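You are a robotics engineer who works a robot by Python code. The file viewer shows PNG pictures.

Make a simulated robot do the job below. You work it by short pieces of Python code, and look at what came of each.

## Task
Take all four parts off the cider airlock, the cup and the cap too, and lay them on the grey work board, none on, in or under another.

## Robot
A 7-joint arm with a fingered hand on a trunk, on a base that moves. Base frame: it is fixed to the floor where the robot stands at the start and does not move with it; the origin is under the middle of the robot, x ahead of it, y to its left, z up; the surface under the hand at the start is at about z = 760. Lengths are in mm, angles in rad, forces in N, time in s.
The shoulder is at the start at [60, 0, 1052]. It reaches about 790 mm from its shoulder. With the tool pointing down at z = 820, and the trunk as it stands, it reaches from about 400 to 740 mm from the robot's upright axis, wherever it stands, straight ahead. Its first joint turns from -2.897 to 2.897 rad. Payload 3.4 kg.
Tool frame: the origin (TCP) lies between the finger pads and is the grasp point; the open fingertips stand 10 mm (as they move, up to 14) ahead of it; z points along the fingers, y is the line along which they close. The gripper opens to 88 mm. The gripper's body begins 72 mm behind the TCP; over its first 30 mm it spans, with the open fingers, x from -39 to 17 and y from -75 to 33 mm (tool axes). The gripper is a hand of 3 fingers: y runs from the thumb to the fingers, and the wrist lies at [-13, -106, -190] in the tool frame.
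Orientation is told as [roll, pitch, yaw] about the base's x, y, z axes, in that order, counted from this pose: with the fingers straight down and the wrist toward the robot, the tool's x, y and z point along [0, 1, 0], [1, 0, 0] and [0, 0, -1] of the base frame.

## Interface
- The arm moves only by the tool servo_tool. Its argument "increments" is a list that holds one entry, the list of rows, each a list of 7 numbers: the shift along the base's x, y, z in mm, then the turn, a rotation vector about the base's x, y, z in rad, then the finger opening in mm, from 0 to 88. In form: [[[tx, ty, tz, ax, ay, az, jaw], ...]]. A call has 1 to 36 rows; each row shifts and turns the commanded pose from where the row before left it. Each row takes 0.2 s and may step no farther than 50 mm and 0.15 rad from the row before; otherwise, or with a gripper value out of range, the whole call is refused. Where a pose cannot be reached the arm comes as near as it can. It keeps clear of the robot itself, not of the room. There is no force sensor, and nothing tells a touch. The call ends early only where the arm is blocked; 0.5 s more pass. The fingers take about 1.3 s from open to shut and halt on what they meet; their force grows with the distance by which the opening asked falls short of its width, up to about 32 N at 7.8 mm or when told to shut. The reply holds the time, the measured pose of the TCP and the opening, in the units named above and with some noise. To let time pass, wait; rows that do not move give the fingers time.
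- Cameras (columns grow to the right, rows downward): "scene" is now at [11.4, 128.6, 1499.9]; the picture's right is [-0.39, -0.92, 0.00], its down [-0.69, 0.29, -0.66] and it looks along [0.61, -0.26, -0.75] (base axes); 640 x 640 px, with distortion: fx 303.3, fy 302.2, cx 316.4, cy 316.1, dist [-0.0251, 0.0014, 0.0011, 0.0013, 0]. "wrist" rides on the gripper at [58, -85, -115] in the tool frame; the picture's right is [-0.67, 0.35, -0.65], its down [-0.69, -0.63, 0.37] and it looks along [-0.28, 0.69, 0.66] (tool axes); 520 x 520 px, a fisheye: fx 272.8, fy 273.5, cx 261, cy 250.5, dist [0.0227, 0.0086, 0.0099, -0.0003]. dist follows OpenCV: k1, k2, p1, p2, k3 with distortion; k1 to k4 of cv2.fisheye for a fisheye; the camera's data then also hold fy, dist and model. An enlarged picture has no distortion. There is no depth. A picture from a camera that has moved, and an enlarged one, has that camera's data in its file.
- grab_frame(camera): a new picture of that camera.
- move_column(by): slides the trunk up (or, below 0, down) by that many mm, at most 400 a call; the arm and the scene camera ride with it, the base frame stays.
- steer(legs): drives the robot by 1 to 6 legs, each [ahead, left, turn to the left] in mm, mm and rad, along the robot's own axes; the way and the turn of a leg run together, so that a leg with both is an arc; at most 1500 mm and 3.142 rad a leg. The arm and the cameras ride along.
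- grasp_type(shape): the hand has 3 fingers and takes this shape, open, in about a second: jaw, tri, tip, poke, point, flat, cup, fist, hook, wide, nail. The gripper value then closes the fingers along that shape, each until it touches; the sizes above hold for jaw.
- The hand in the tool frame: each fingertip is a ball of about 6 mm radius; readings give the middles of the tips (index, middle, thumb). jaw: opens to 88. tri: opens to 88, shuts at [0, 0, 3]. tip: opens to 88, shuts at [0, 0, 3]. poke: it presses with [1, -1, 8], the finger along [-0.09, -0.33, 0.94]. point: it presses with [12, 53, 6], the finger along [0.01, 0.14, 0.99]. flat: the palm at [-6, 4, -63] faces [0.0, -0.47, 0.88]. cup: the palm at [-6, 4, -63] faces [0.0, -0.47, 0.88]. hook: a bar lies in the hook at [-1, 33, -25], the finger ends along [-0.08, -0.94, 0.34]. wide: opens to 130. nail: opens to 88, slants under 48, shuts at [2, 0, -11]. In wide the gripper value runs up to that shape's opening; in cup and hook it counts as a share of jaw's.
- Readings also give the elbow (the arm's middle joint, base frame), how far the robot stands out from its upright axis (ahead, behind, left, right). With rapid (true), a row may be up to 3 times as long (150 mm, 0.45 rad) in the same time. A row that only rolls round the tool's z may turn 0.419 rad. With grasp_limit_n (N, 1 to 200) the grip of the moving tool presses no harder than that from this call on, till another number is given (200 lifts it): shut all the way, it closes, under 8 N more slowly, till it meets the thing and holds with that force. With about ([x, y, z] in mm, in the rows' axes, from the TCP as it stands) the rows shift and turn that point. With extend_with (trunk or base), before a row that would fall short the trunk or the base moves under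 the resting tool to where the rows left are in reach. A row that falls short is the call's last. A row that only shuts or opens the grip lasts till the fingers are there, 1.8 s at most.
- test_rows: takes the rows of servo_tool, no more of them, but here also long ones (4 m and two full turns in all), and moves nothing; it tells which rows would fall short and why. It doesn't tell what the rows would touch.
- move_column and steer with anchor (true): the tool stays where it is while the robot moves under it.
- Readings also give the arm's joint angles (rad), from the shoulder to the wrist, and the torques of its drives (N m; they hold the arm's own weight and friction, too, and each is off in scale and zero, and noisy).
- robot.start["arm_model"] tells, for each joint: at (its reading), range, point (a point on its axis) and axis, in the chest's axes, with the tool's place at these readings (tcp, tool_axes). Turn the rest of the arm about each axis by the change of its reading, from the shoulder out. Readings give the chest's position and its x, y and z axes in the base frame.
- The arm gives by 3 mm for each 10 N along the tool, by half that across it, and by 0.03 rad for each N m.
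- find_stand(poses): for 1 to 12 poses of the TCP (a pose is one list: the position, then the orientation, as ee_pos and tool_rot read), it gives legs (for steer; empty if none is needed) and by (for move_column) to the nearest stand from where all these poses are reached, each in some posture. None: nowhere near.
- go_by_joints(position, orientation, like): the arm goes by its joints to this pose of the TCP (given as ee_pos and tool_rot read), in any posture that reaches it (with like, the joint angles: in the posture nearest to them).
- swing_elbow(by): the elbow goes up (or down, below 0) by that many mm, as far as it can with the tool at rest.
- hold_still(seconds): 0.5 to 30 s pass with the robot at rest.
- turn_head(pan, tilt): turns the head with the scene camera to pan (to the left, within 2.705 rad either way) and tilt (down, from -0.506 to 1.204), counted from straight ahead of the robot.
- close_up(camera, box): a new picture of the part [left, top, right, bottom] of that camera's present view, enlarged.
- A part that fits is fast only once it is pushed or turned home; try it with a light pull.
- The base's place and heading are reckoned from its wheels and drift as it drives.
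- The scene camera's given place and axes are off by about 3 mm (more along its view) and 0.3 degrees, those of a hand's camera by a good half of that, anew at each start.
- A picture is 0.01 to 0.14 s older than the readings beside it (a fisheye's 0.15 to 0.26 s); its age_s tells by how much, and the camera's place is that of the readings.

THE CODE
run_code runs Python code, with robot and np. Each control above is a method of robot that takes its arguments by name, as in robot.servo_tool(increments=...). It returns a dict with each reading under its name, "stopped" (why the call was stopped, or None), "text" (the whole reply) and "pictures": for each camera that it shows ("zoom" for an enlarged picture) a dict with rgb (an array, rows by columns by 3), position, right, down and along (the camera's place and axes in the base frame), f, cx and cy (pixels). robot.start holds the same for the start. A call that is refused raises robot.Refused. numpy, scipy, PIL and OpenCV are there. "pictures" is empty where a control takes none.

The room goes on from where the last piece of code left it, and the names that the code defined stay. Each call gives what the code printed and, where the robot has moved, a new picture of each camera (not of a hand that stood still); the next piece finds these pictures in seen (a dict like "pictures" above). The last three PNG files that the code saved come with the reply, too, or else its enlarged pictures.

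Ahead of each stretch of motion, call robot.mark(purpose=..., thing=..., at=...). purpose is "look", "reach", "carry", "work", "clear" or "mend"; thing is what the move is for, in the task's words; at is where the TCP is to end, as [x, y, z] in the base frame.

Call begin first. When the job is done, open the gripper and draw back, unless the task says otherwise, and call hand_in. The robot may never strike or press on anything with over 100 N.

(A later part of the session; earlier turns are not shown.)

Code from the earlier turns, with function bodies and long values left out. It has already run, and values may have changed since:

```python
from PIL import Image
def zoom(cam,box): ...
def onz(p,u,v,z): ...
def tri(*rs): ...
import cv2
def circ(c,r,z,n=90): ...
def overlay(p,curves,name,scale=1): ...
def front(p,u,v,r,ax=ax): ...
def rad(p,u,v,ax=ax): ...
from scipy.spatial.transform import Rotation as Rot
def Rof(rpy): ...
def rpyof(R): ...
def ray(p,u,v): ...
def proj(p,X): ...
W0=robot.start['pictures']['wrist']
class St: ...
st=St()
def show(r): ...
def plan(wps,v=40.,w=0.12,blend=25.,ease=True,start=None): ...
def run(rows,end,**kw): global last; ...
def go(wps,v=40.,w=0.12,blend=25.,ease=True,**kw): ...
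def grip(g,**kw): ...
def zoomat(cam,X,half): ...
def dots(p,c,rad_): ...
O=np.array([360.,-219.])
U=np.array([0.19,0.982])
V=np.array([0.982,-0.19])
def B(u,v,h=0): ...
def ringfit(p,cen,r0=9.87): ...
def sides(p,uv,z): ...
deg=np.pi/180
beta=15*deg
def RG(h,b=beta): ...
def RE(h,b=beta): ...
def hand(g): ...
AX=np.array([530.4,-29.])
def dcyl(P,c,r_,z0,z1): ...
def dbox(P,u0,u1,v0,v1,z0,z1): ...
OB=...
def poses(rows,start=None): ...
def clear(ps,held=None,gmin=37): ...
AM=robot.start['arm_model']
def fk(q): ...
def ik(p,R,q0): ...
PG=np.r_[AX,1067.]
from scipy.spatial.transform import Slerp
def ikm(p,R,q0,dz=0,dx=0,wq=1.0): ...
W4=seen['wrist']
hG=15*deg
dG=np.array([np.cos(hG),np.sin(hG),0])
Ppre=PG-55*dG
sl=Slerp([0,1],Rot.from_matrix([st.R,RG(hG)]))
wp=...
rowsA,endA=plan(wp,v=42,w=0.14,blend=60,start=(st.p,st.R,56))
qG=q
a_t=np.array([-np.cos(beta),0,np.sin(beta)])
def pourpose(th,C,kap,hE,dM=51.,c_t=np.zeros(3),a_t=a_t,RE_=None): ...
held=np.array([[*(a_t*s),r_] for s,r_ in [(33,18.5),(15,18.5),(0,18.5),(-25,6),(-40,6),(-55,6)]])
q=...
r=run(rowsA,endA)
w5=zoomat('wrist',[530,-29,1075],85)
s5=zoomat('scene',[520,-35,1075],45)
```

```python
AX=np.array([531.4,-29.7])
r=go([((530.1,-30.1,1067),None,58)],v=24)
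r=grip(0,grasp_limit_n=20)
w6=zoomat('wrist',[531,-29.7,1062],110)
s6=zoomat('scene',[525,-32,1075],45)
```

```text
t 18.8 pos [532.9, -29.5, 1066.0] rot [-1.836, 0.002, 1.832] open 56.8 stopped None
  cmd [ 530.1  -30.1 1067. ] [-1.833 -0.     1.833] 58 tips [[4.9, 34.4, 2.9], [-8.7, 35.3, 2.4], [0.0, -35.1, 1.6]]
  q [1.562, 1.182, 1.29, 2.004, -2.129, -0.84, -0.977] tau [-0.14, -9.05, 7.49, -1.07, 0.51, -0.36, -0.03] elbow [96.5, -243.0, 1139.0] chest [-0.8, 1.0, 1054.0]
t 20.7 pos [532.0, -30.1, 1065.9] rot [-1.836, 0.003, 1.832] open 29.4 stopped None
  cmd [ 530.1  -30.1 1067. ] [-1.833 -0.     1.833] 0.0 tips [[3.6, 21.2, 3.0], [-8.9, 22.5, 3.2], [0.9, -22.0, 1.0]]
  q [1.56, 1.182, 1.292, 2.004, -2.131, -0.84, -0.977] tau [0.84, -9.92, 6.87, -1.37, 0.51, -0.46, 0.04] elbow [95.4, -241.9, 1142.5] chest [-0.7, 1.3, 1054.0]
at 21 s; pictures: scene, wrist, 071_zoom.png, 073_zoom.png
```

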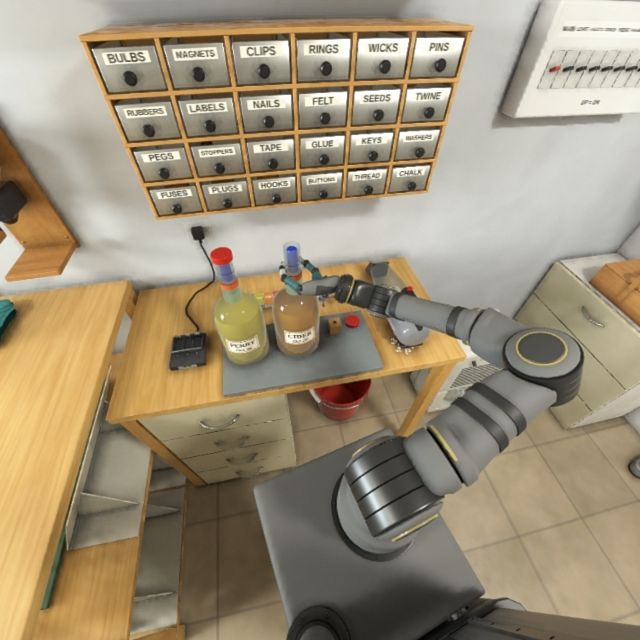

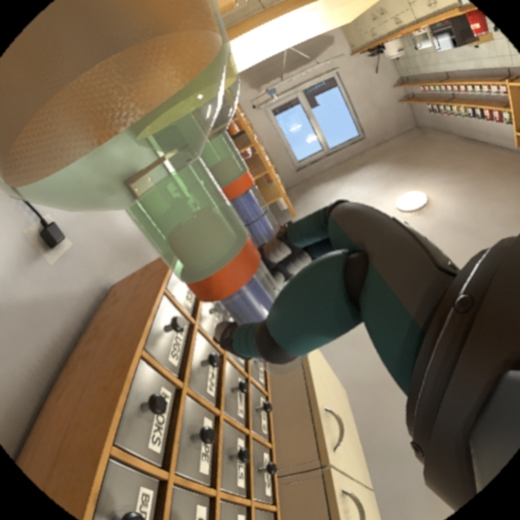

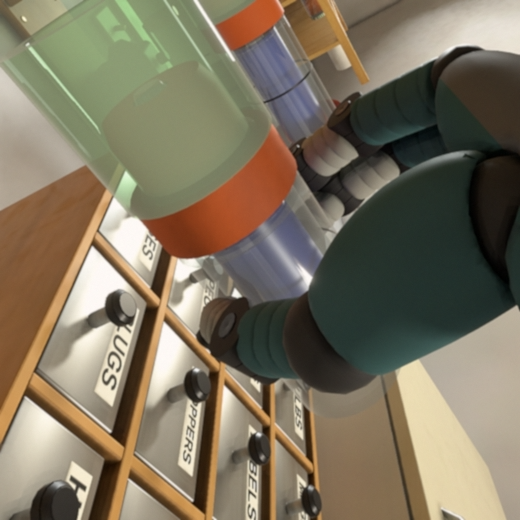

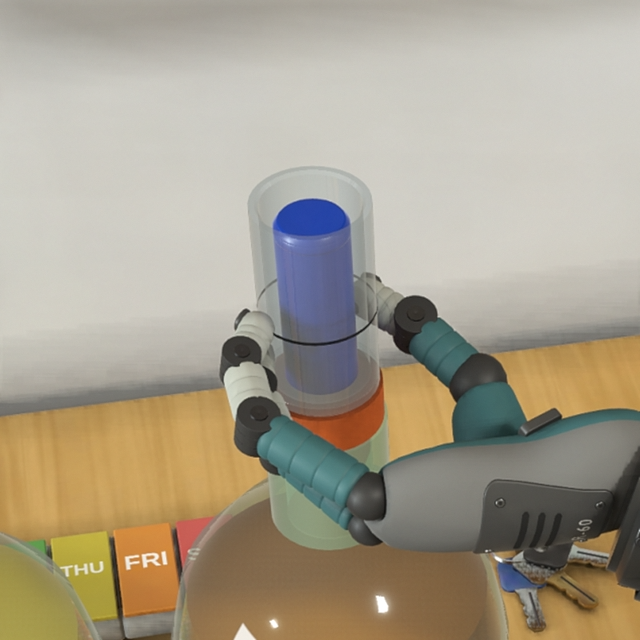

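```python
robot.mark(purpose='work',thing='body of the cider airlock',at=[531,-30,1117])
r=go([(st.p+[0,0,16],None,0)],v=3.2)
w7=zoomat('wrist',[531,-29.7,1058],110)
s7=zoomat('scene',[525,-32,1075],45)
```

```text
t 22.5 pos [531.0, -31.8, 1083.0] rot [-1.833, 0.003, 1.829] open 29.3 stopped None
  cmd [ 530.1  -30.1 1083. ] [-1.833 -0.     1.833] 0 tips [[4.7, 20.0, 2.6], [-8.5, 21.1, 2.2], [0.9, -22.0, 1.0]]
  q [1.583, 1.157, 1.335, 2.009, -2.124, -0.829, -0.935] tau [0.31, -9.88, 7.97, -1.02, 0.5, -0.54, 0.0] elbow [89.6, -240.5, 1149.1] chest [0.3, 0.2, 1051.6]
at 23 s; pictures: scene, wrist, 077_zoom.png, 079_zoom.png
```

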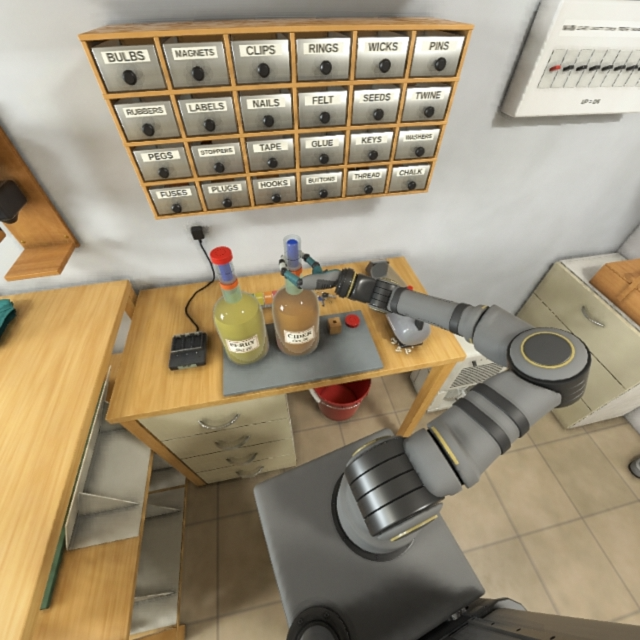

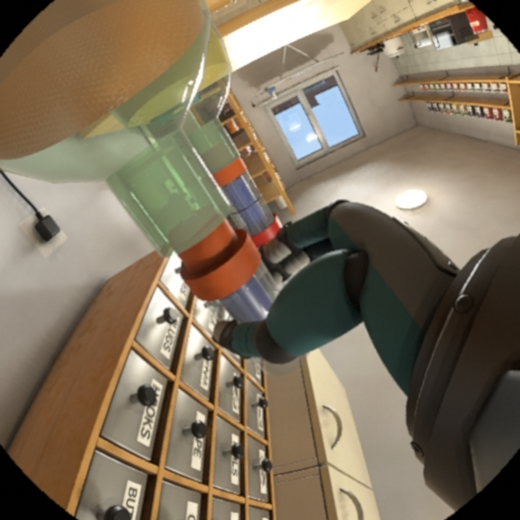

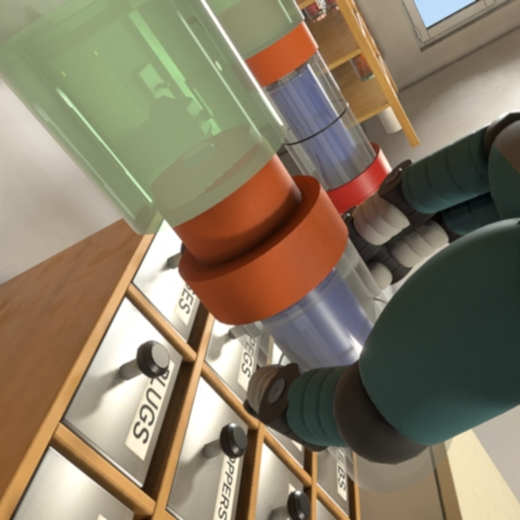

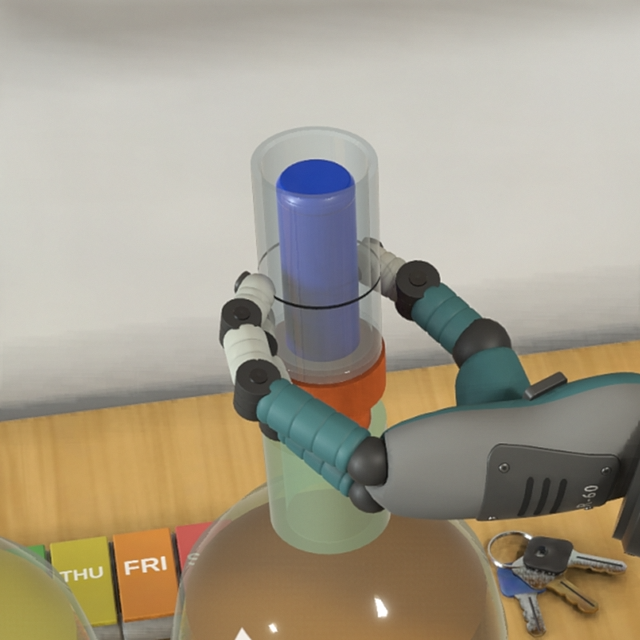

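```python
def jac(q):
    T=np.eye(4);ax_=[];pt=[]
    for i in range(7):
        a=np.array(AM['axis'][i]);a/=np.linalg.norm(a);p=np.array(AM['point'][i])
        ax_.append(T[:3,:3]@a);pt.append((T@np.r_[p,1])[:3])
        M=np.eye(4);M[:3,:3]=Rot.from_rotvec(a*(q[i]-AM['at'][i])).as_matrix();M[:3,3]=p-M[:3,:3]@p;T=T@M
    P=(T@np.r_[AM['tcp'],1])[:3]
    return np.array([np.r_[np.cross(a,(P-p)/1000),a] for a,p in zip(ax_,pt)])
print(jac(np.array(last['joint angles'])).round(3))
tau0=np.array(last['joint torques'])
robot.mark(purpose='mend',thing='bung of the cider airlock',at=[531,-30,1066])
r=go([(st.p+[0.3,0.6,-9],None,0)],v=4.5,ease=False)
r=go([(st.p+[0,0,-8],None,0)],v=4,ease=False)
w8=zoomat('wrist',[531,-29.7,1045],100)
```

```text
[[-0.031 -0.472 -0.    -0.001  0.001 -1.   ]
 [-0.    -0.03  -0.025  1.    -0.012 -0.001]
 [-0.015  0.19   0.432 -0.011 -0.916  0.402]
 [-0.214  0.409 -0.121  0.239  0.388  0.89 ]
 [ 0.066 -0.088  0.088  0.884  0.293 -0.365]
 [ 0.125 -0.09  -0.153 -0.468  0.54  -0.7  ]
 [-0.002  0.01  -0.031  0.591  0.78   0.207]]
t 23.5 pos [532.3, -30.0, 1072.7] rot [-1.836, 0.003, 1.83] open 28.7 stopped None
  cmd [ 530.4  -29.5 1074. ] [-1.833 -0.     1.833] 0 tips [[4.7, 20.0, 2.6], [-8.5, 21.1, 2.2], [0.1, -21.9, 1.3]]
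  q [1.571, 1.173, 1.316, 2.007, -2.129, -0.829, -0.956] tau [0.36, -9.02, 7.08, -1.4, 0.45, -0.39, -0.05] elbow [93.1, -244.8, 1144.4] chest [0.3, 0.4, 1051.6]
t 24.3 pos [532.1, -29.6, 1066.1] rot [-1.836, 0.005, 1.83] open 28.6 stopped None
  cmd [ 530.4  -29.5 1066. ] [-1.833 -0.     1.833] 0 tips [[4.7, 20.0, 2.6], [-9.5, 21.7, 2.7], [0.1, -21.9, 1.3]]
  q [1.562, 1.189, 1.297, 2.004, -2.135, -0.833, -0.972] tau [-0.02, -9.19, 6.05, -1.23, 0.27, -0.2, 0.04] elbow [95.2, -243.8, 1145.4] chest [0.2, 0.3, 1051.7]
at 24 s; pictures: scene, wrist, 084_zoom.png
```

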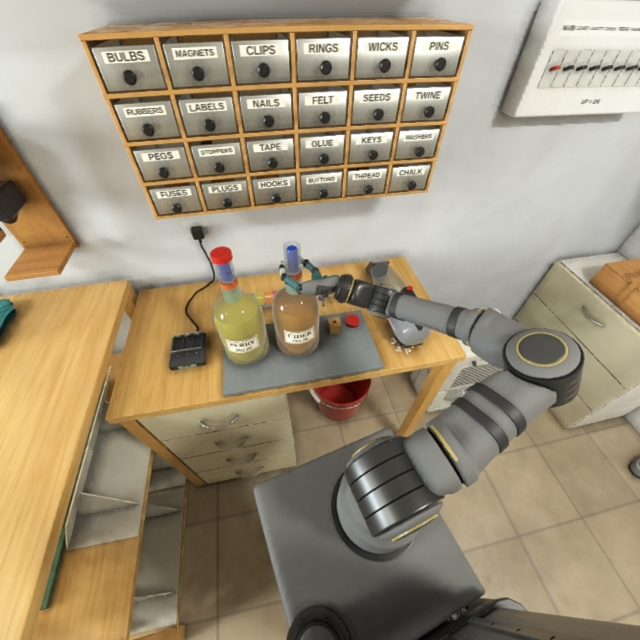

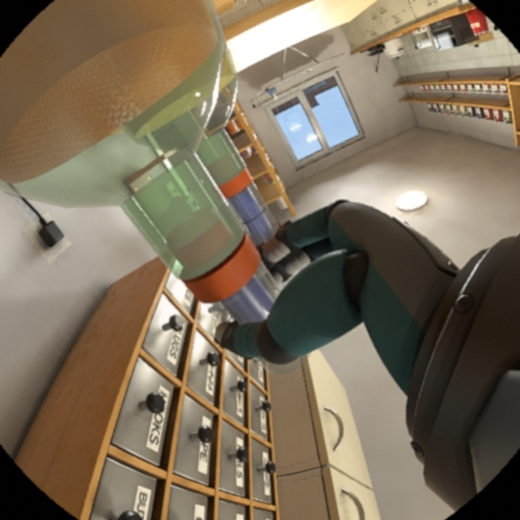

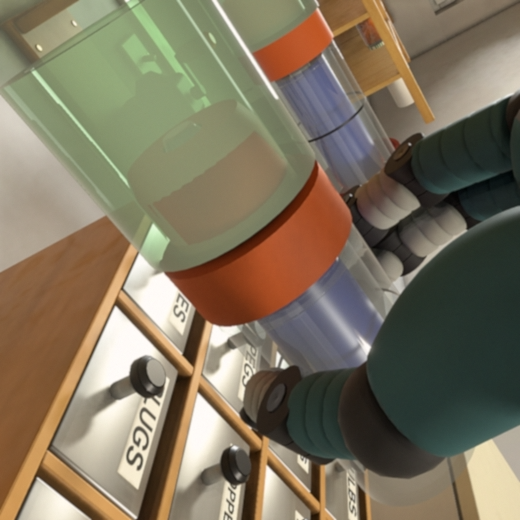

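```python
tauN=np.array([0.2,-9.4,7.5,-1.2,0.48,-0.46,-0.02])
def fz(r):
    t=np.array(r['joint torques'])-tauN; J=jac(np.array(r['joint angles']))
    W=np.diag(1/np.array([.5,.6,.5,.25,.05,.08,.04]))
    A=np.vstack([W@J,np.diag([.02,.02,.0,4,4,4])]); b=np.r_[W@t,np.zeros(6)]
    return np.linalg.lstsq(A,b,rcond=None)[0].round(2)
print(fz(last))
r=go([(st.p+[0,0,-4],None,0)],v=2,ease=False); print(fz(r))
w9=zoomat('wrist',[531,-29.7,1045],100)
```

```text
[-0.12 -0.65 -2.5   0.03 -0.08  0.14]
t 24.9 pos [532.2, -30.0, 1064.5] rot [-1.837, 0.005, 1.83] open 28.6 stopped None
  cmd [ 530.4  -29.5 1062. ] [-1.833 -0.     1.833] 0 tips [[4.7, 20.0, 2.6], [-9.5, 21.7, 2.7], [-0.4, -22.3, 1.6]]
  q [1.559, 1.192, 1.293, 2.002, -2.135, -0.833, -0.979] tau [-0.17, -8.76, 2.73, -0.26, -0.44, 0.47, 0.19] elbow [95.5, -243.5, 1141.5] chest [0.0, 0.3, 1051.8]
[-2.46 -1.02 -9.3   0.09 -0.21  0.2 ]
at 25 s; pictures: scene, wrist, 088_zoom.png
```

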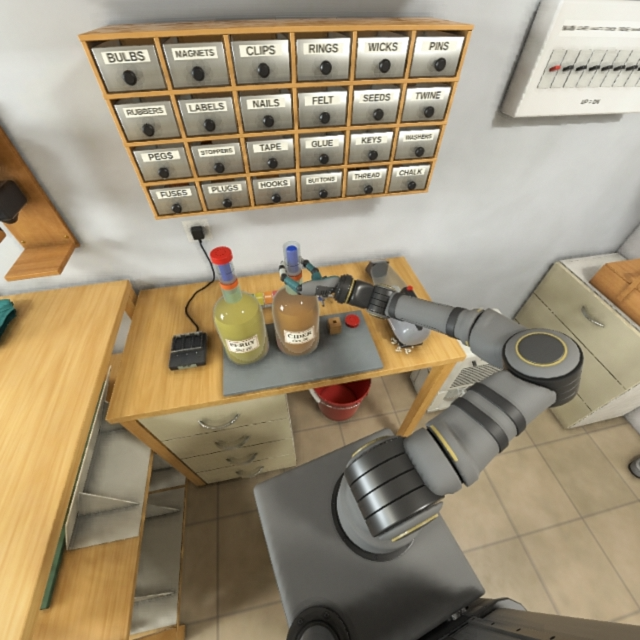

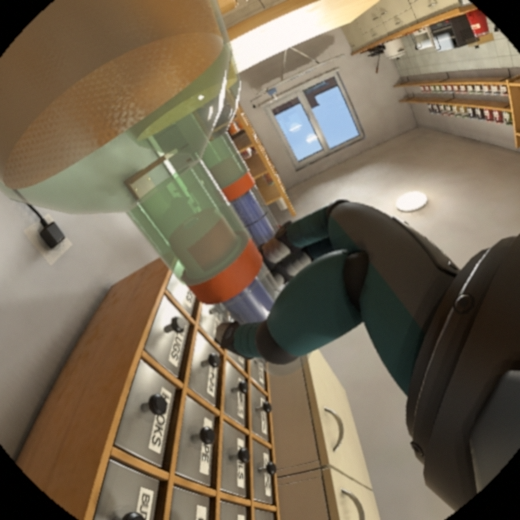

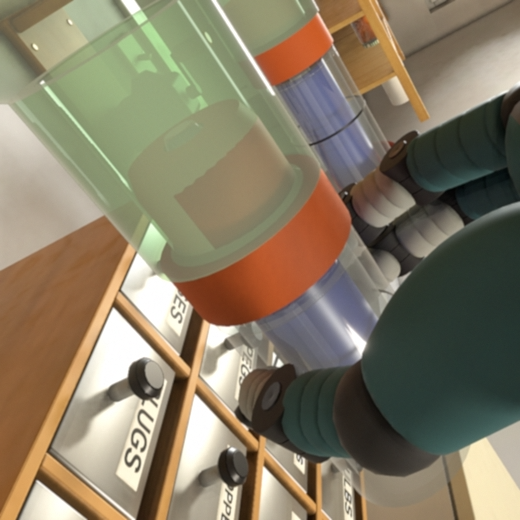

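```python
robot.mark(purpose='work',thing='body of the cider airlock',at=[531,-30,1070])
def twist(da,dz,n,pre=None):
    rows=pre or []
    rows=rows+[[0,0,dz/n,0,0,da/n,0] for _ in range(n)]
    dp=np.array(rows)[:,:3].sum(0)
    return run(rows,(st.p+dp,Rot.from_rotvec([0,0,da]).as_matrix()@st.R,0))
r=twist(0.36,2.0,5,pre=[[0,0,3.5,0,0,0,0]]); print(fz(r))
w10=zoomat('wrist',[531,-29.7,1045],100)
s10=zoomat('scene',[531,-30,1060],30)
```

```text
t 26.6 pos [533.0, -29.7, 1067.3] rot [-1.832, 0.001, 2.189] open 28.2 stopped None
  cmd [ 530.4  -29.5 1067.5] [-1.833  0.     2.193] 0 tips [[4.7, 20.0, 2.6], [-9.5, 21.7, 2.7], [0.9, -20.9, 2.0]]
  q [1.326, 1.175, 1.157, 1.625, -2.365, -1.281, -0.661] tau [0.2, -11.5, 6.3, -1.67, 0.48, -0.26, 0.07] elbow [150.7, -230.5, 1141.6] chest [0.4, 0.4, 1051.7]
[ 0.53 -1.07  0.14 -0.16  0.15  0.05]
at 27 s; pictures: scene, wrist, 092_zoom.png, 094_zoom.png
```

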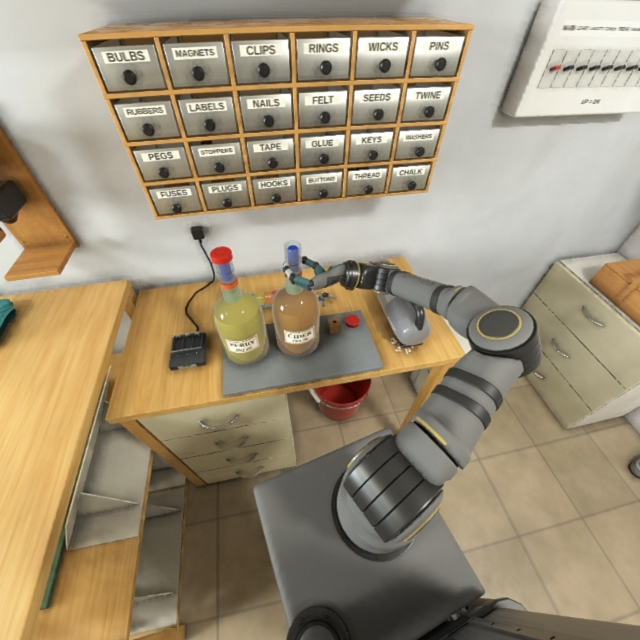

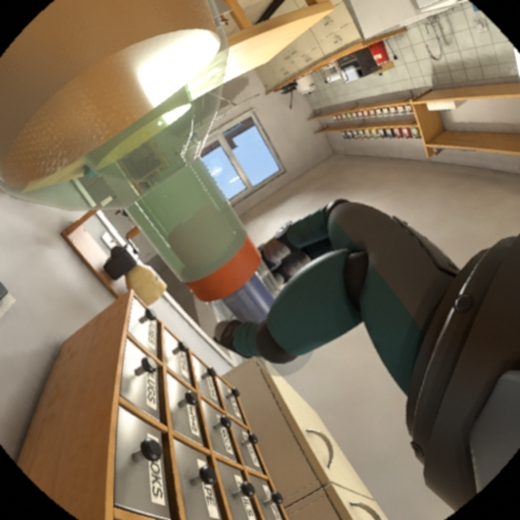

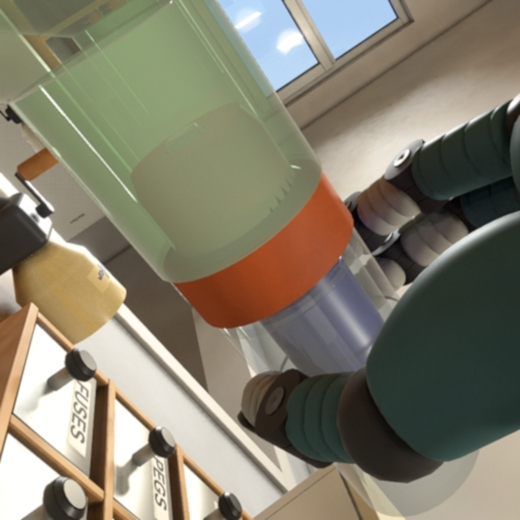

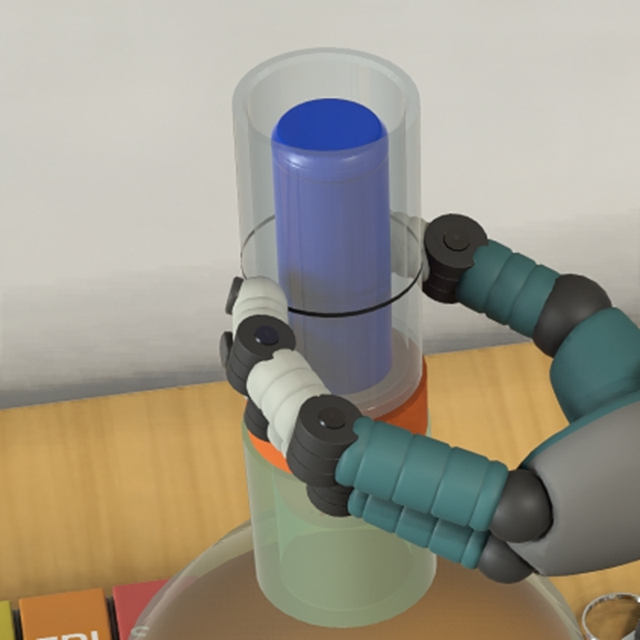

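```python
r=twist(-0.36,5.0,5); print(fz(r))
w11=zoomat('wrist',[531,-29.7,1045],100)
s11=zoomat('scene',[531,-30,1060],30)
```

```text
t 28.0 pos [531.9, -28.8, 1072.4] rot [-1.828, 0.006, 1.839] open 28.2 stopped None
  cmd [ 530.4  -29.5 1072.5] [-1.833  0.     1.833] 0 tips [[4.7, 20.0, 2.6], [-9.5, 21.7, 2.7], [0.9, -20.9, 2.0]]
  q [1.564, 1.155, 1.302, 2.002, -2.122, -0.846, -0.955] tau [0.22, -10.16, 8.32, -0.81, 0.52, -0.56, -0.02] elbow [96.0, -241.0, 1149.1] chest [0.3, 0.2, 1051.1]
[-0.22  1.05  1.19 -0.06  0.11 -0.14]
at 28 s; pictures: scene, wrist, 098_zoom.png, 100_zoom.png
```

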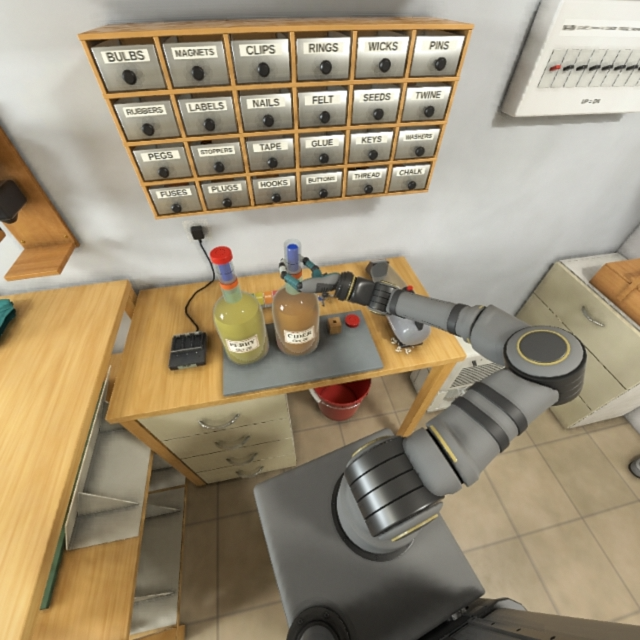

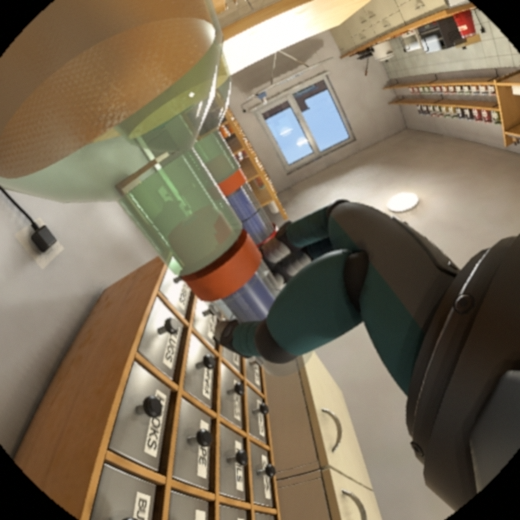

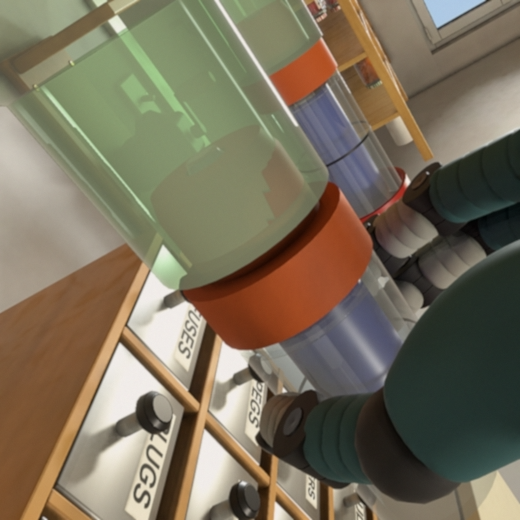

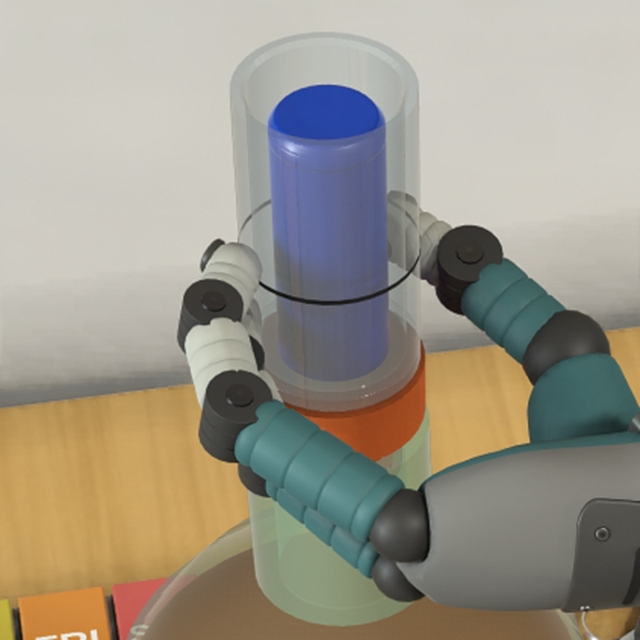

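```python
def rew(p,ctr=(215,270),f=1300,n=520):
    # re-render a wrist zoom in one fixed camera-frame view
    o,d=ray(W0,*ctr); dc=np.array([d@W0['right'],d@W0['down'],d@W0['along']])
    ex=np.cross([0.76,0.65,0],dc);ex/=np.linalg.norm(ex);ey=np.cross(dc,ex)
    yy,xx=np.mgrid[:n,:n]-n/2
    Dd=dc+xx[...,None]/f*ex*(-1)+yy[...,None]/f*ey*(-1)
    u=p['cx']+p['f']*Dd[...,0]/Dd[...,2];v=p['cy']+p['f']*Dd[...,1]/Dd[...,2]
    im=cv2.remap(np.ascontiguousarray(p['rgb']),u.astype(np.float32),v.astype(np.float32),cv2.INTER_CUBIC)
    for y in range(0,n,40): im[y,::4]=(0,255,255)
    return im
ims=[rew(p) for p in (w6,w7,w8,w9,w10,w11)]
Image.fromarray(np.vstack([np.hstack(ims[:3]),np.hstack(ims[3:])])).save('cmp.png')
```

```text
at 28 s; pictures: cmp.png
```

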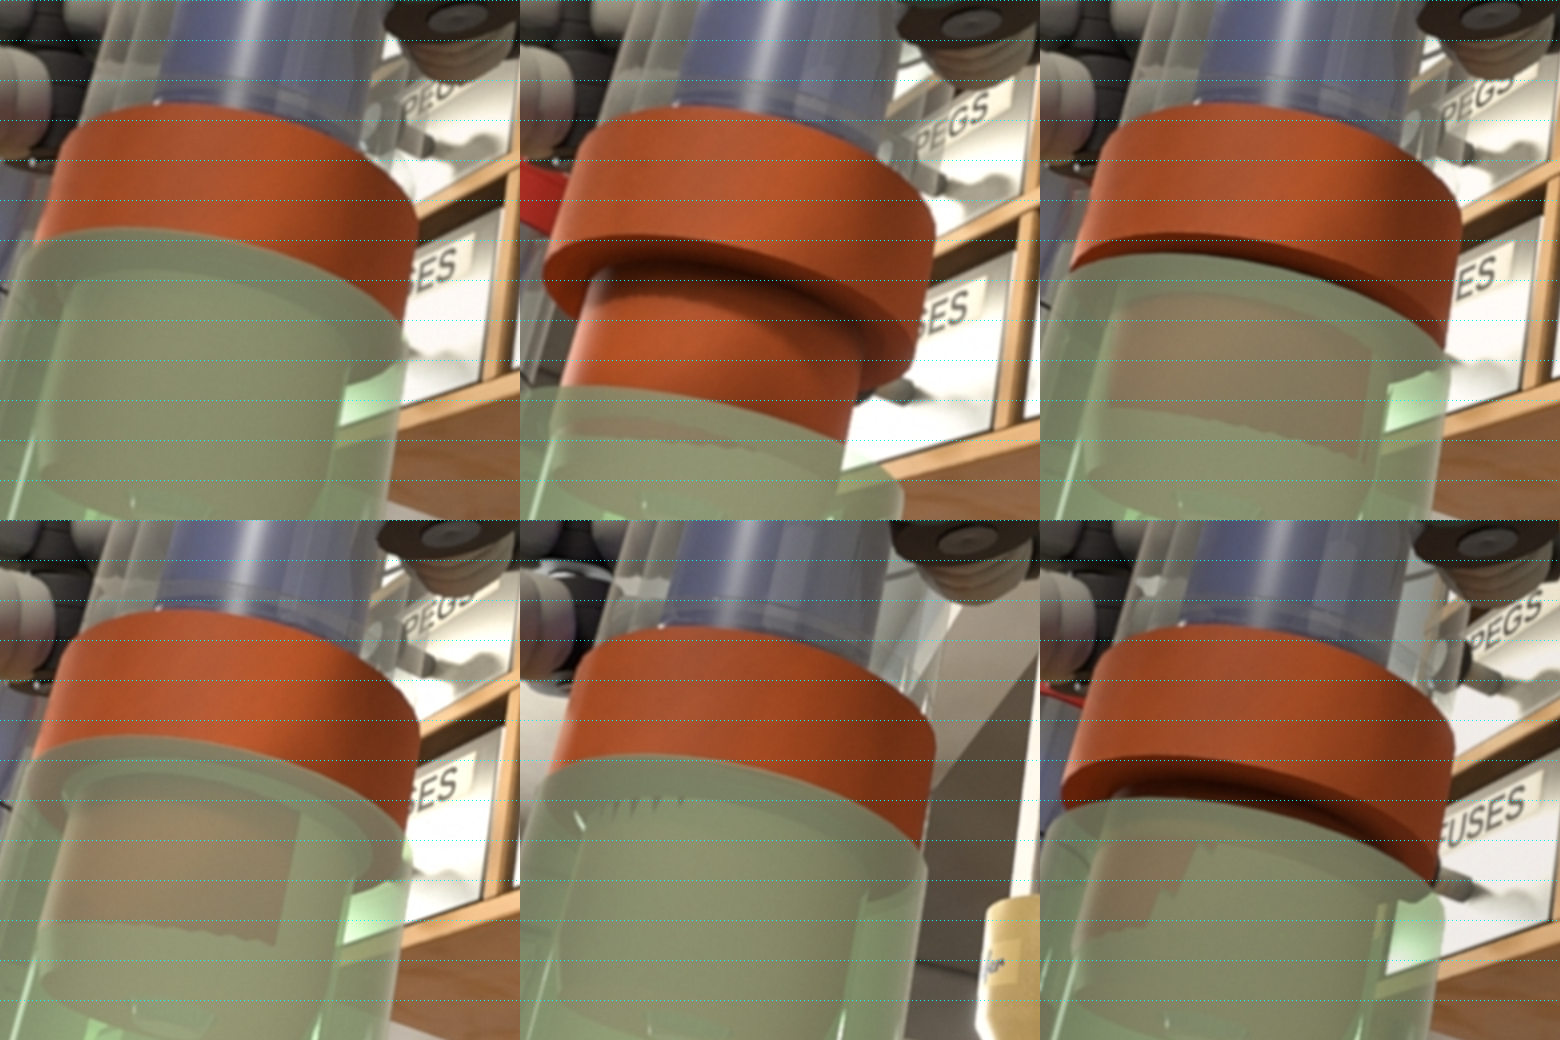

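```python
robot.mark(purpose='mend',thing='bung of the cider airlock',at=[531,-30,1064])
r=go([(st.p+[0,0,-13],None,0)],v=3.3,ease=False); print(fz(r))
w12=zoomat('wrist',[531,-29.7,1045],100)
robot.mark(purpose='work',thing='body of the cider airlock',at=[531,-30,1070])
r=run([[0,0,3,0,0,0,0],[0,0,3,0,0,0,0],[0,0,1,0,0,0,0],[0,0,1,0,0,0,0]],(st.p+[0,0,8],st.R,0)); print(fz(r))
w13=zoomat('wrist',[531,-29.7,1045],100)
Image.fromarray(np.hstack([rew(w6),rew(w12),rew(w13)])).save('cmp.png')
```

```text
t 29.1 pos [534.9, -28.1, 1063.2] rot [-1.84, -0.005, 1.839] open 29.0 stopped None
  cmd [ 530.4  -29.5 1059.5] [-1.833  0.     1.833] 0 tips [[4.7, 20.0, 2.6], [-9.5, 21.7, 2.7], [-1.3, -20.9, 2.2]]
  q [1.55, 1.203, 1.288, 1.991, -2.145, -0.841, -0.972] tau [0.15, -8.8, -0.79, 0.06, -1.22, 1.18, 0.38] elbow [96.5, -245.8, 1134.5] chest [-0.2, 0.4, 1051.8]
[-5.270e+00 -3.070e+00 -1.606e+01  1.000e-02 -2.300e-01  4.500e-01]
t 30.3 pos [532.3, -29.5, 1066.3] rot [-1.835, 0.0, 1.836] open 29.0 stopped None
  cmd [ 530.4  -29.5 1067.5] [-1.833  0.     1.833] 0 tips [[4.7, 20.0, 2.6], [-9.5, 21.7, 2.7], [0.2, -20.9, 1.7]]
  q [1.56, 1.185, 1.297, 1.998, -2.14, -0.841, -0.962] tau [0.62, -10.17, 7.42, -0.96, 0.48, -0.29, -0.01] elbow [94.8, -244.3, 1139.1] chest [0.2, 0.4, 1051.5]
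[-0.41  0.21 -0.25 -0.04  0.08 -0.17]
at 30 s; pictures: scene, wrist, cmp.png
```

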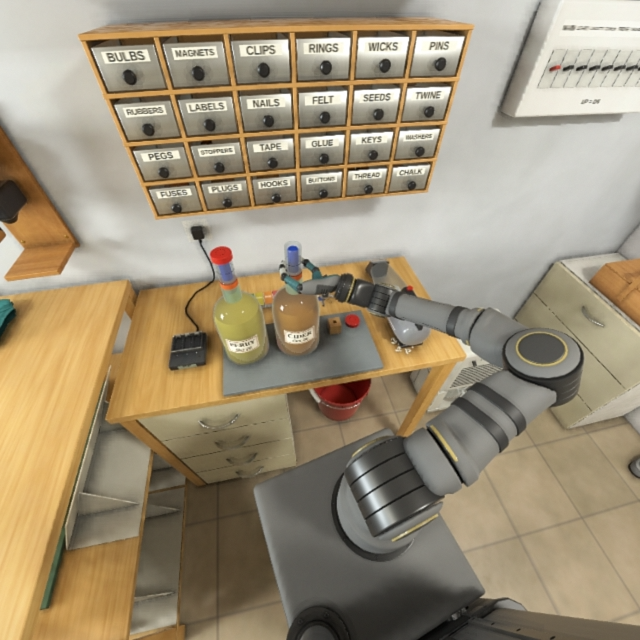

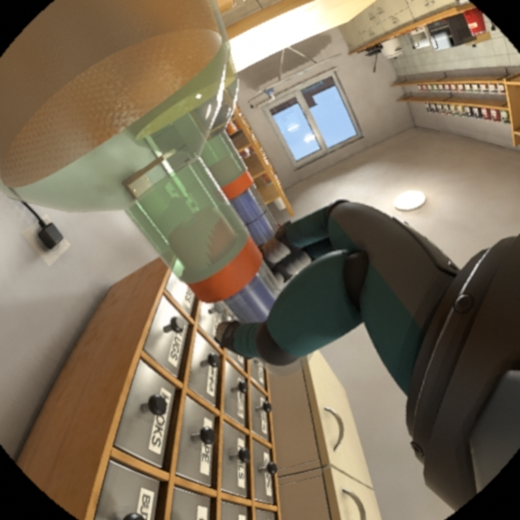

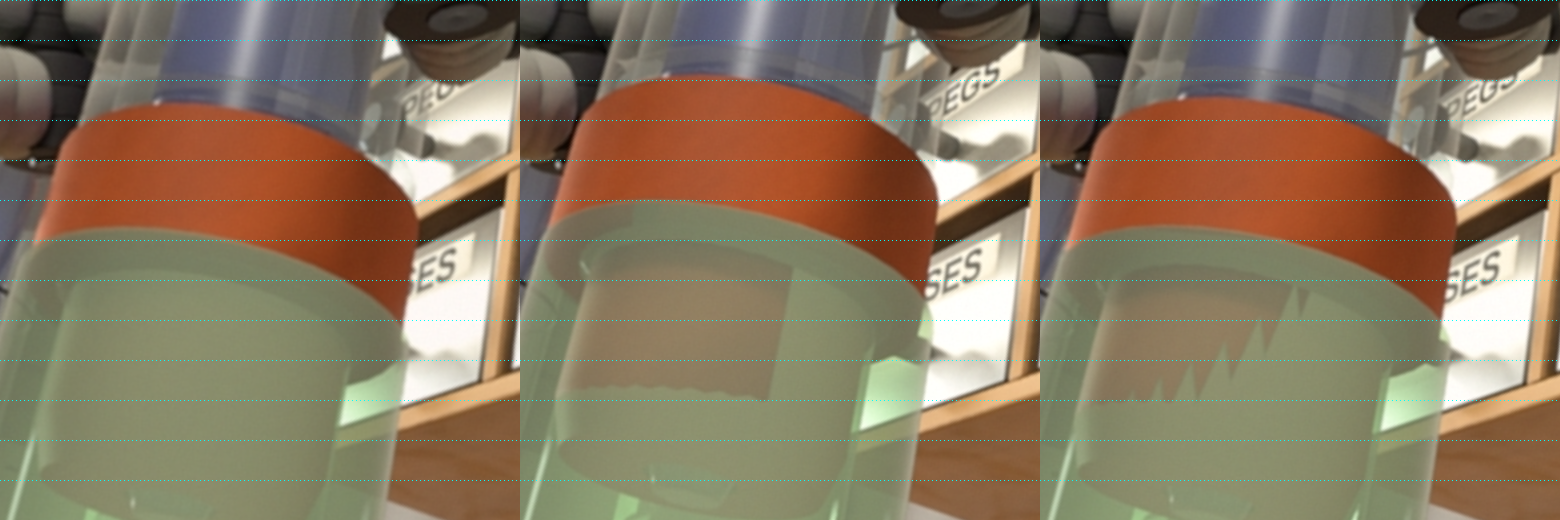

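```python
ims=[]
for k in range(2):
    r=run([[0,0,0.75,0,0,0,0],[0,0,0.75,0,0,0,0]],(st.p+[0,0,1.5],st.R,0)); print(fz(r))
    ims.append(rew(zoomat('wrist',[531,-29.7,1045],100)))
Image.fromarray(np.hstack([rew(w13)]+ims)).save('cmp.png')
```

```text
t 31.2 pos [532.6, -31.0, 1069.4] rot [-1.838, 0.0, 1.838] open 29.0 stopped None
  cmd [ 530.4  -29.5 1069. ] [-1.833  0.     1.833] 0 tips [[4.7, 20.0, 2.6], [-9.3, 20.7, 2.8], [1.1, -22.2, 1.9]]
  q [1.56, 1.182, 1.3, 1.997, -2.138, -0.841, -0.958] tau [-0.16, -10.25, 7.92, -1.26, 0.46, -0.62, 0.04] elbow [95.2, -244.0, 1144.4] chest [0.3, 0.2, 1051.6]
[ 0.14  0.11  1.07 -0.09  0.13  0.16]
t 31.8 pos [531.9, -30.0, 1070.2] rot [-1.838, 0.0, 1.838] open 29.0 stopped None
  cmd [ 530.4  -29.5 1070.5] [-1.833  0.     1.833] 0 tips [[4.7, 20.0, 2.6], [-9.3, 20.7, 2.8], [1.1, -22.2, 1.9]]
  q [1.564, 1.178, 1.304, 1.998, -2.136, -0.843, -0.955] tau [0.25, -10.17, 8.24, -0.98, 0.54, -0.53, 0.01] elbow [95.0, -244.6, 1143.0] chest [0.3, 0.2, 1051.6]
[-0.02  0.68  1.19 -0.06  0.14 -0.08]
at 32 s; pictures: scene, wrist, cmp.png
```

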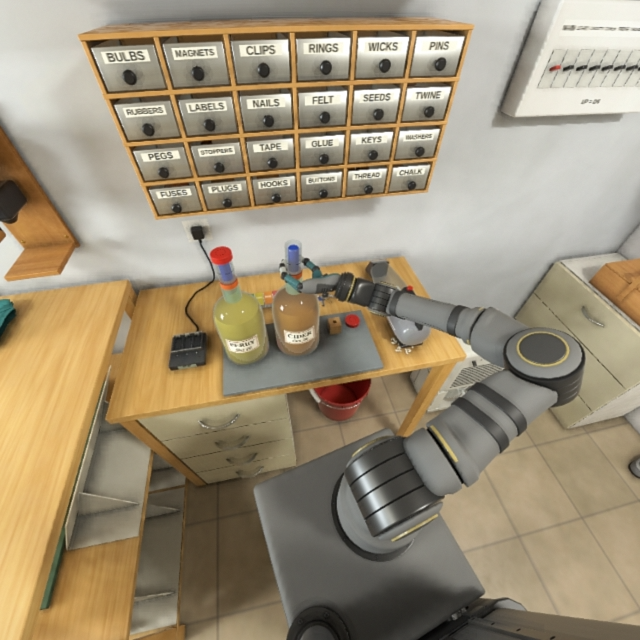

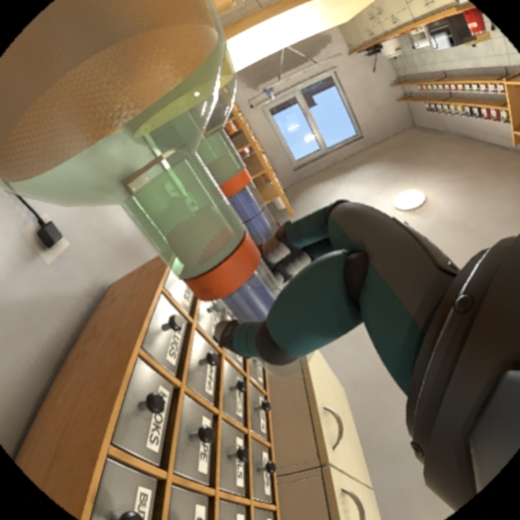

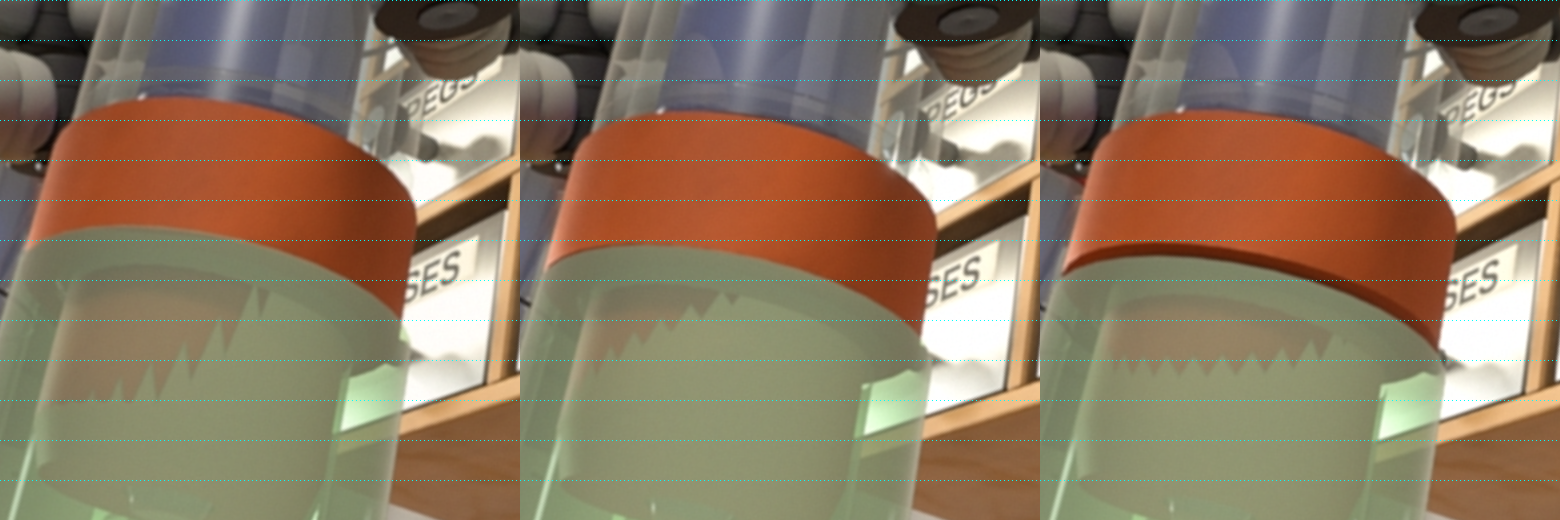

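```python
wa=zoomat('wrist',[531.4,-29.7,1018],40)
wb2=zoomat('wrist',[560,114,1030],30)
def enh(p):
    im=p['rgb'].astype(float); lo,hi=np.percentile(im,[3,97],axis=(0,1)); return np.clip((im-lo)/(hi-lo)*255,0,255).astype(np.uint8)
c=wa['rgb'][130:390,130:390].astype(float); lo,hi=np.percentile(c,[1,99],axis=(0,1)); c=np.clip((c-lo)/(hi-lo)*255,0,255).astype(np.uint8)
Image.fromarray(np.hstack([wa['rgb'],cv2.resize(c,(520,520),interpolation=cv2.INTER_CUBIC),wb2['rgb']])).save('cmp.png')
print({a:b for a,b in wa.items() if a!='rgb'})
```

```text
{'position': array([ 460.7, -138.7,  985.7]), 'right': array([-0.8721,  0.1242,  0.4733]), 'down': array([ 0.3318, -0.561 ,  0.7585]), 'along': array([0.3598, 0.8184, 0.4481]), 'f': 1616.5, 'cx': 686.4, 'cy': 435.0, 'age_s': 0.229}
at 32 s; pictures: cmp.png
```

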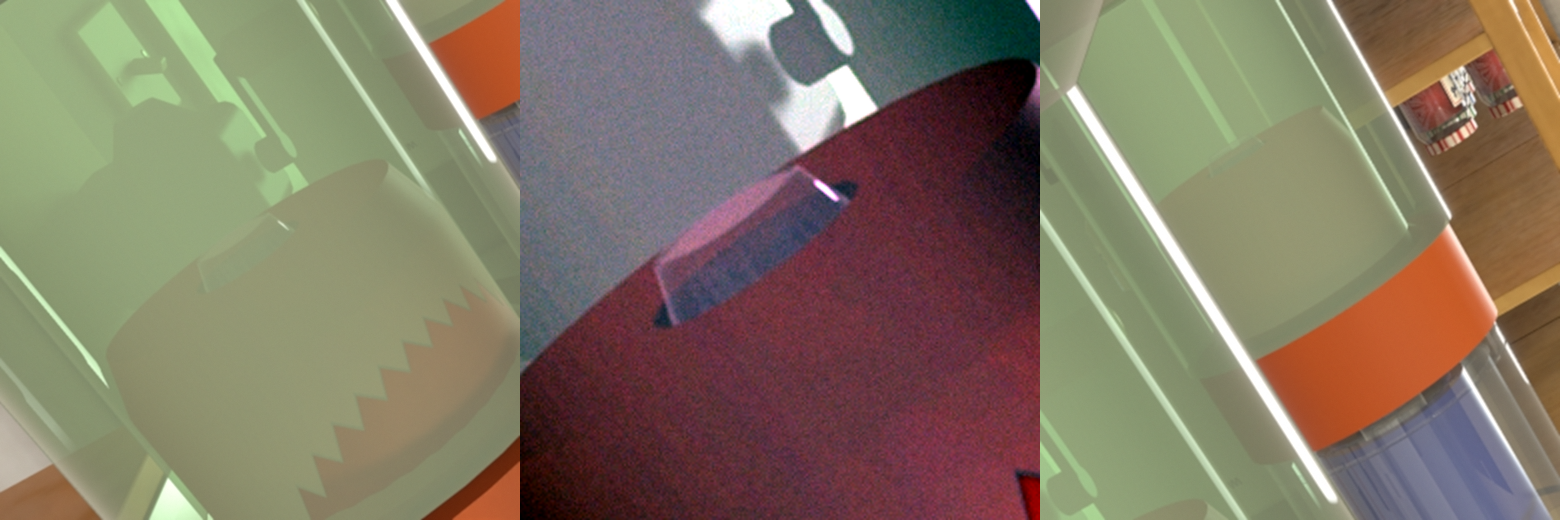

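```python
robot.mark(purpose='work',thing='body of the cider airlock',at=[532,-31,1080])
yG=np.array([-np.sin(hG),np.cos(hG),0])
def step(dp,rv,n,**kw):
    dp=np.array(dp,float);rv=np.array(rv,float)
    rows=[[*map(float,dp/n),*map(float,rv/n),0.] for _ in range(n)]
    r=run(rows,(st.p+dp,Rot.from_rotvec(rv).as_matrix()@st.R,0),**kw); print(fz(r)); return r
def look():
    global wl,sl_
    wl=zoomat('wrist',[531.4,-29.7,1045],100); sl_=zoomat('scene',[531,-30,1050],40)
    Image.fromarray(np.hstack([rew(wl,f=1000),cv2.resize(sl_['rgb'],(520,520))])).save('cmp.png')
r=step(-1.5*yG+[0.5,0,0],dG*0.16,4,grasp_limit_n=28)
a_=rew(zoomat('wrist',[531.4,-29.7,1045],100),f=1000)
r=step([0,0,4],[0,0,0],3)
look()
Image.fromarray(np.hstack([a_,np.array(Image.open('cmp.png'))])).save('cmp.png')
```

```text
t 33.0 pos [532.5, -33.0, 1069.6] rot [-1.834, -0.155, 1.835] open 25.5 stopped None
  cmd [ 531.3  -30.9 1070.5] [-1.833 -0.16   1.833] 0 tips [[5.3, 19.4, 2.7], [-9.3, 20.7, 2.8], [-0.9, -22.3, 2.2]]
  q [1.56, 1.244, 1.293, 2.009, -2.068, -0.857, -0.934] tau [-0.99, -9.14, 8.3, -0.01, 0.31, -0.81, 0.2] elbow [94.2, -250.2, 1127.7] chest [0.4, -0.1, 1051.6]
[-0.57  2.43  0.7   0.08  0.15  0.11]
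t 34.0 pos [534.6, -33.0, 1075.7] rot [-1.832, -0.157, 1.835] open 25.6 stopped None
  cmd [ 531.3  -30.9 1074.5] [-1.833 -0.16   1.833] 0 tips [[4.8, 18.0, 3.0], [-7.9, 20.6, 2.9], [-0.8, -22.2, 2.0]]
  q [1.562, 1.236, 1.302, 2.009, -2.061, -0.855, -0.925] tau [-0.6, -10.15, 10.27, -0.05, 0.45, -1.27, 0.17] elbow [93.0, -247.7, 1129.5] chest [0.5, -0.2, 1051.6]
[-1.26  2.53  4.34 -0.09  0.37  0.11]
at 34 s; pictures: scene, wrist, cmp.png
```

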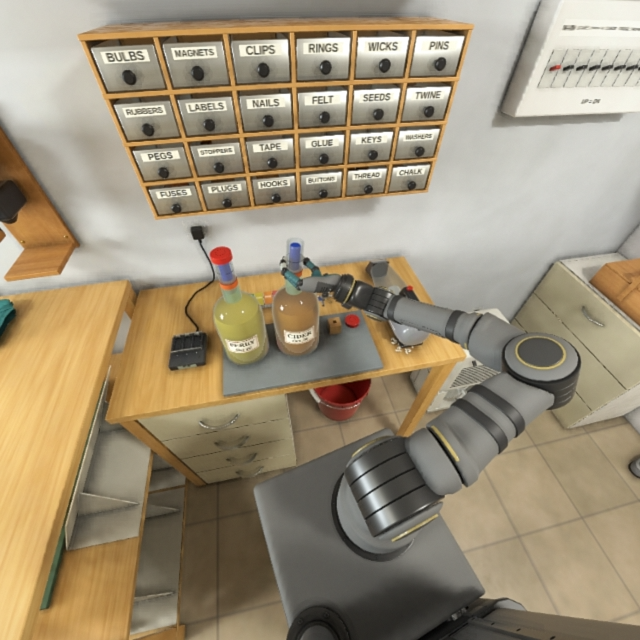

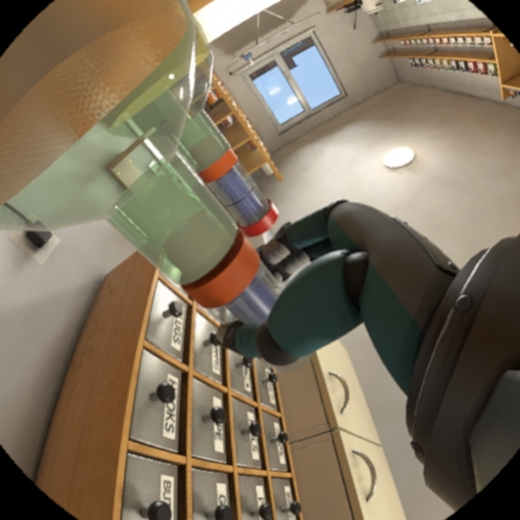

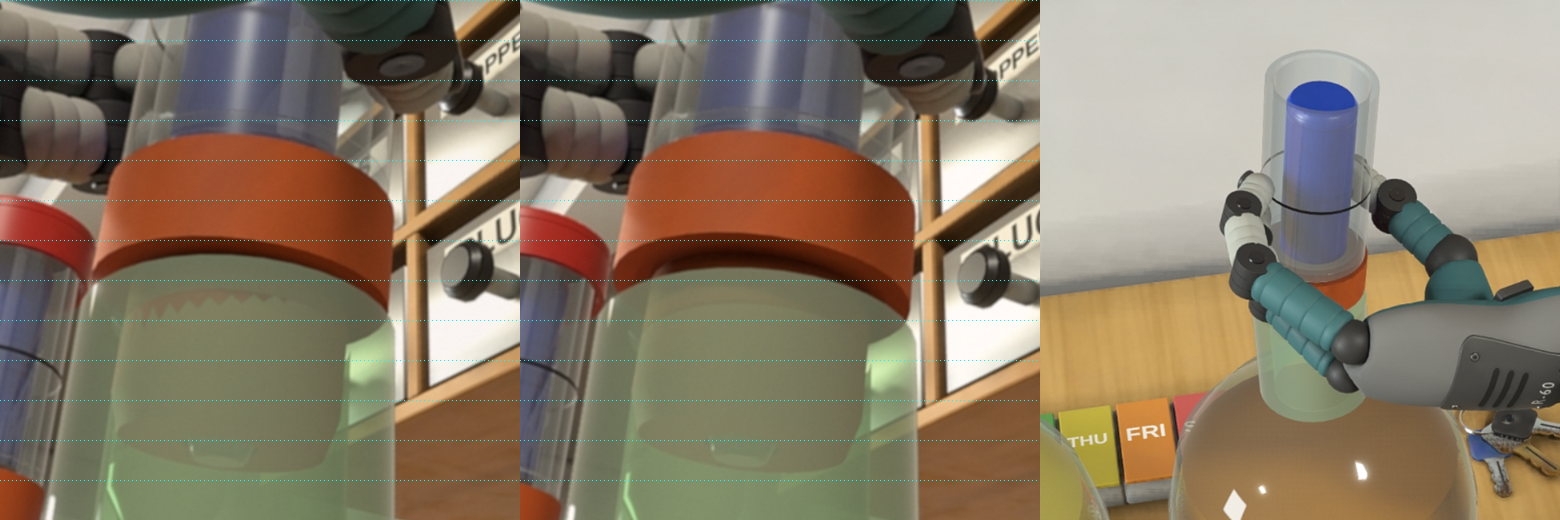

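```python
r=step(-3.0*yG,dG*0.04,3)
a_=rew(zoomat('wrist',[531.4,-29.7,1045],100),f=1000)
r=step([0,0,3],[0,0,0],3)
look()
Image.fromarray(np.hstack([a_,np.array(Image.open('cmp.png'))])).save('cmp.png')
```

```text
t 35.1 pos [534.6, -34.9, 1073.9] rot [-1.832, -0.191, 1.834] open 25.4 stopped None
  cmd [ 532.1  -33.8 1074.5] [-1.833 -0.2    1.833] 0 tips [[5.1, 19.2, 2.7], [-7.7, 20.2, 3.5], [-0.1, -21.0, 2.3]]
  q [1.564, 1.248, 1.299, 2.009, -2.049, -0.864, -0.916] tau [-1.15, -9.53, 9.7, -0.13, 0.44, -1.13, 0.12] elbow [95.6, -249.7, 1123.3] chest [0.5, -0.1, 1051.6]
[0.16 3.01 3.38 0.   0.2  0.11]
t 36.0 pos [533.8, -35.8, 1075.8] rot [-1.831, -0.189, 1.834] open 25.6 stopped None
  cmd [ 532.1  -33.8 1077.5] [-1.833 -0.2    1.833] 0 tips [[2.6, 18.4, 3.7], [-9.6, 20.5, 2.2], [1.4, -22.3, 2.3]]
  q [1.564, 1.243, 1.302, 2.007, -2.046, -0.862, -0.911] tau [-1.04, -10.25, 10.84, 0.24, 0.42, -1.46, 0.23] elbow [93.2, -248.5, 1125.9] chest [0.7, -0.3, 1051.6]
[-1.18  3.33  5.26 -0.08  0.43  0.17]
at 36 s; pictures: scene, wrist, cmp.png
```

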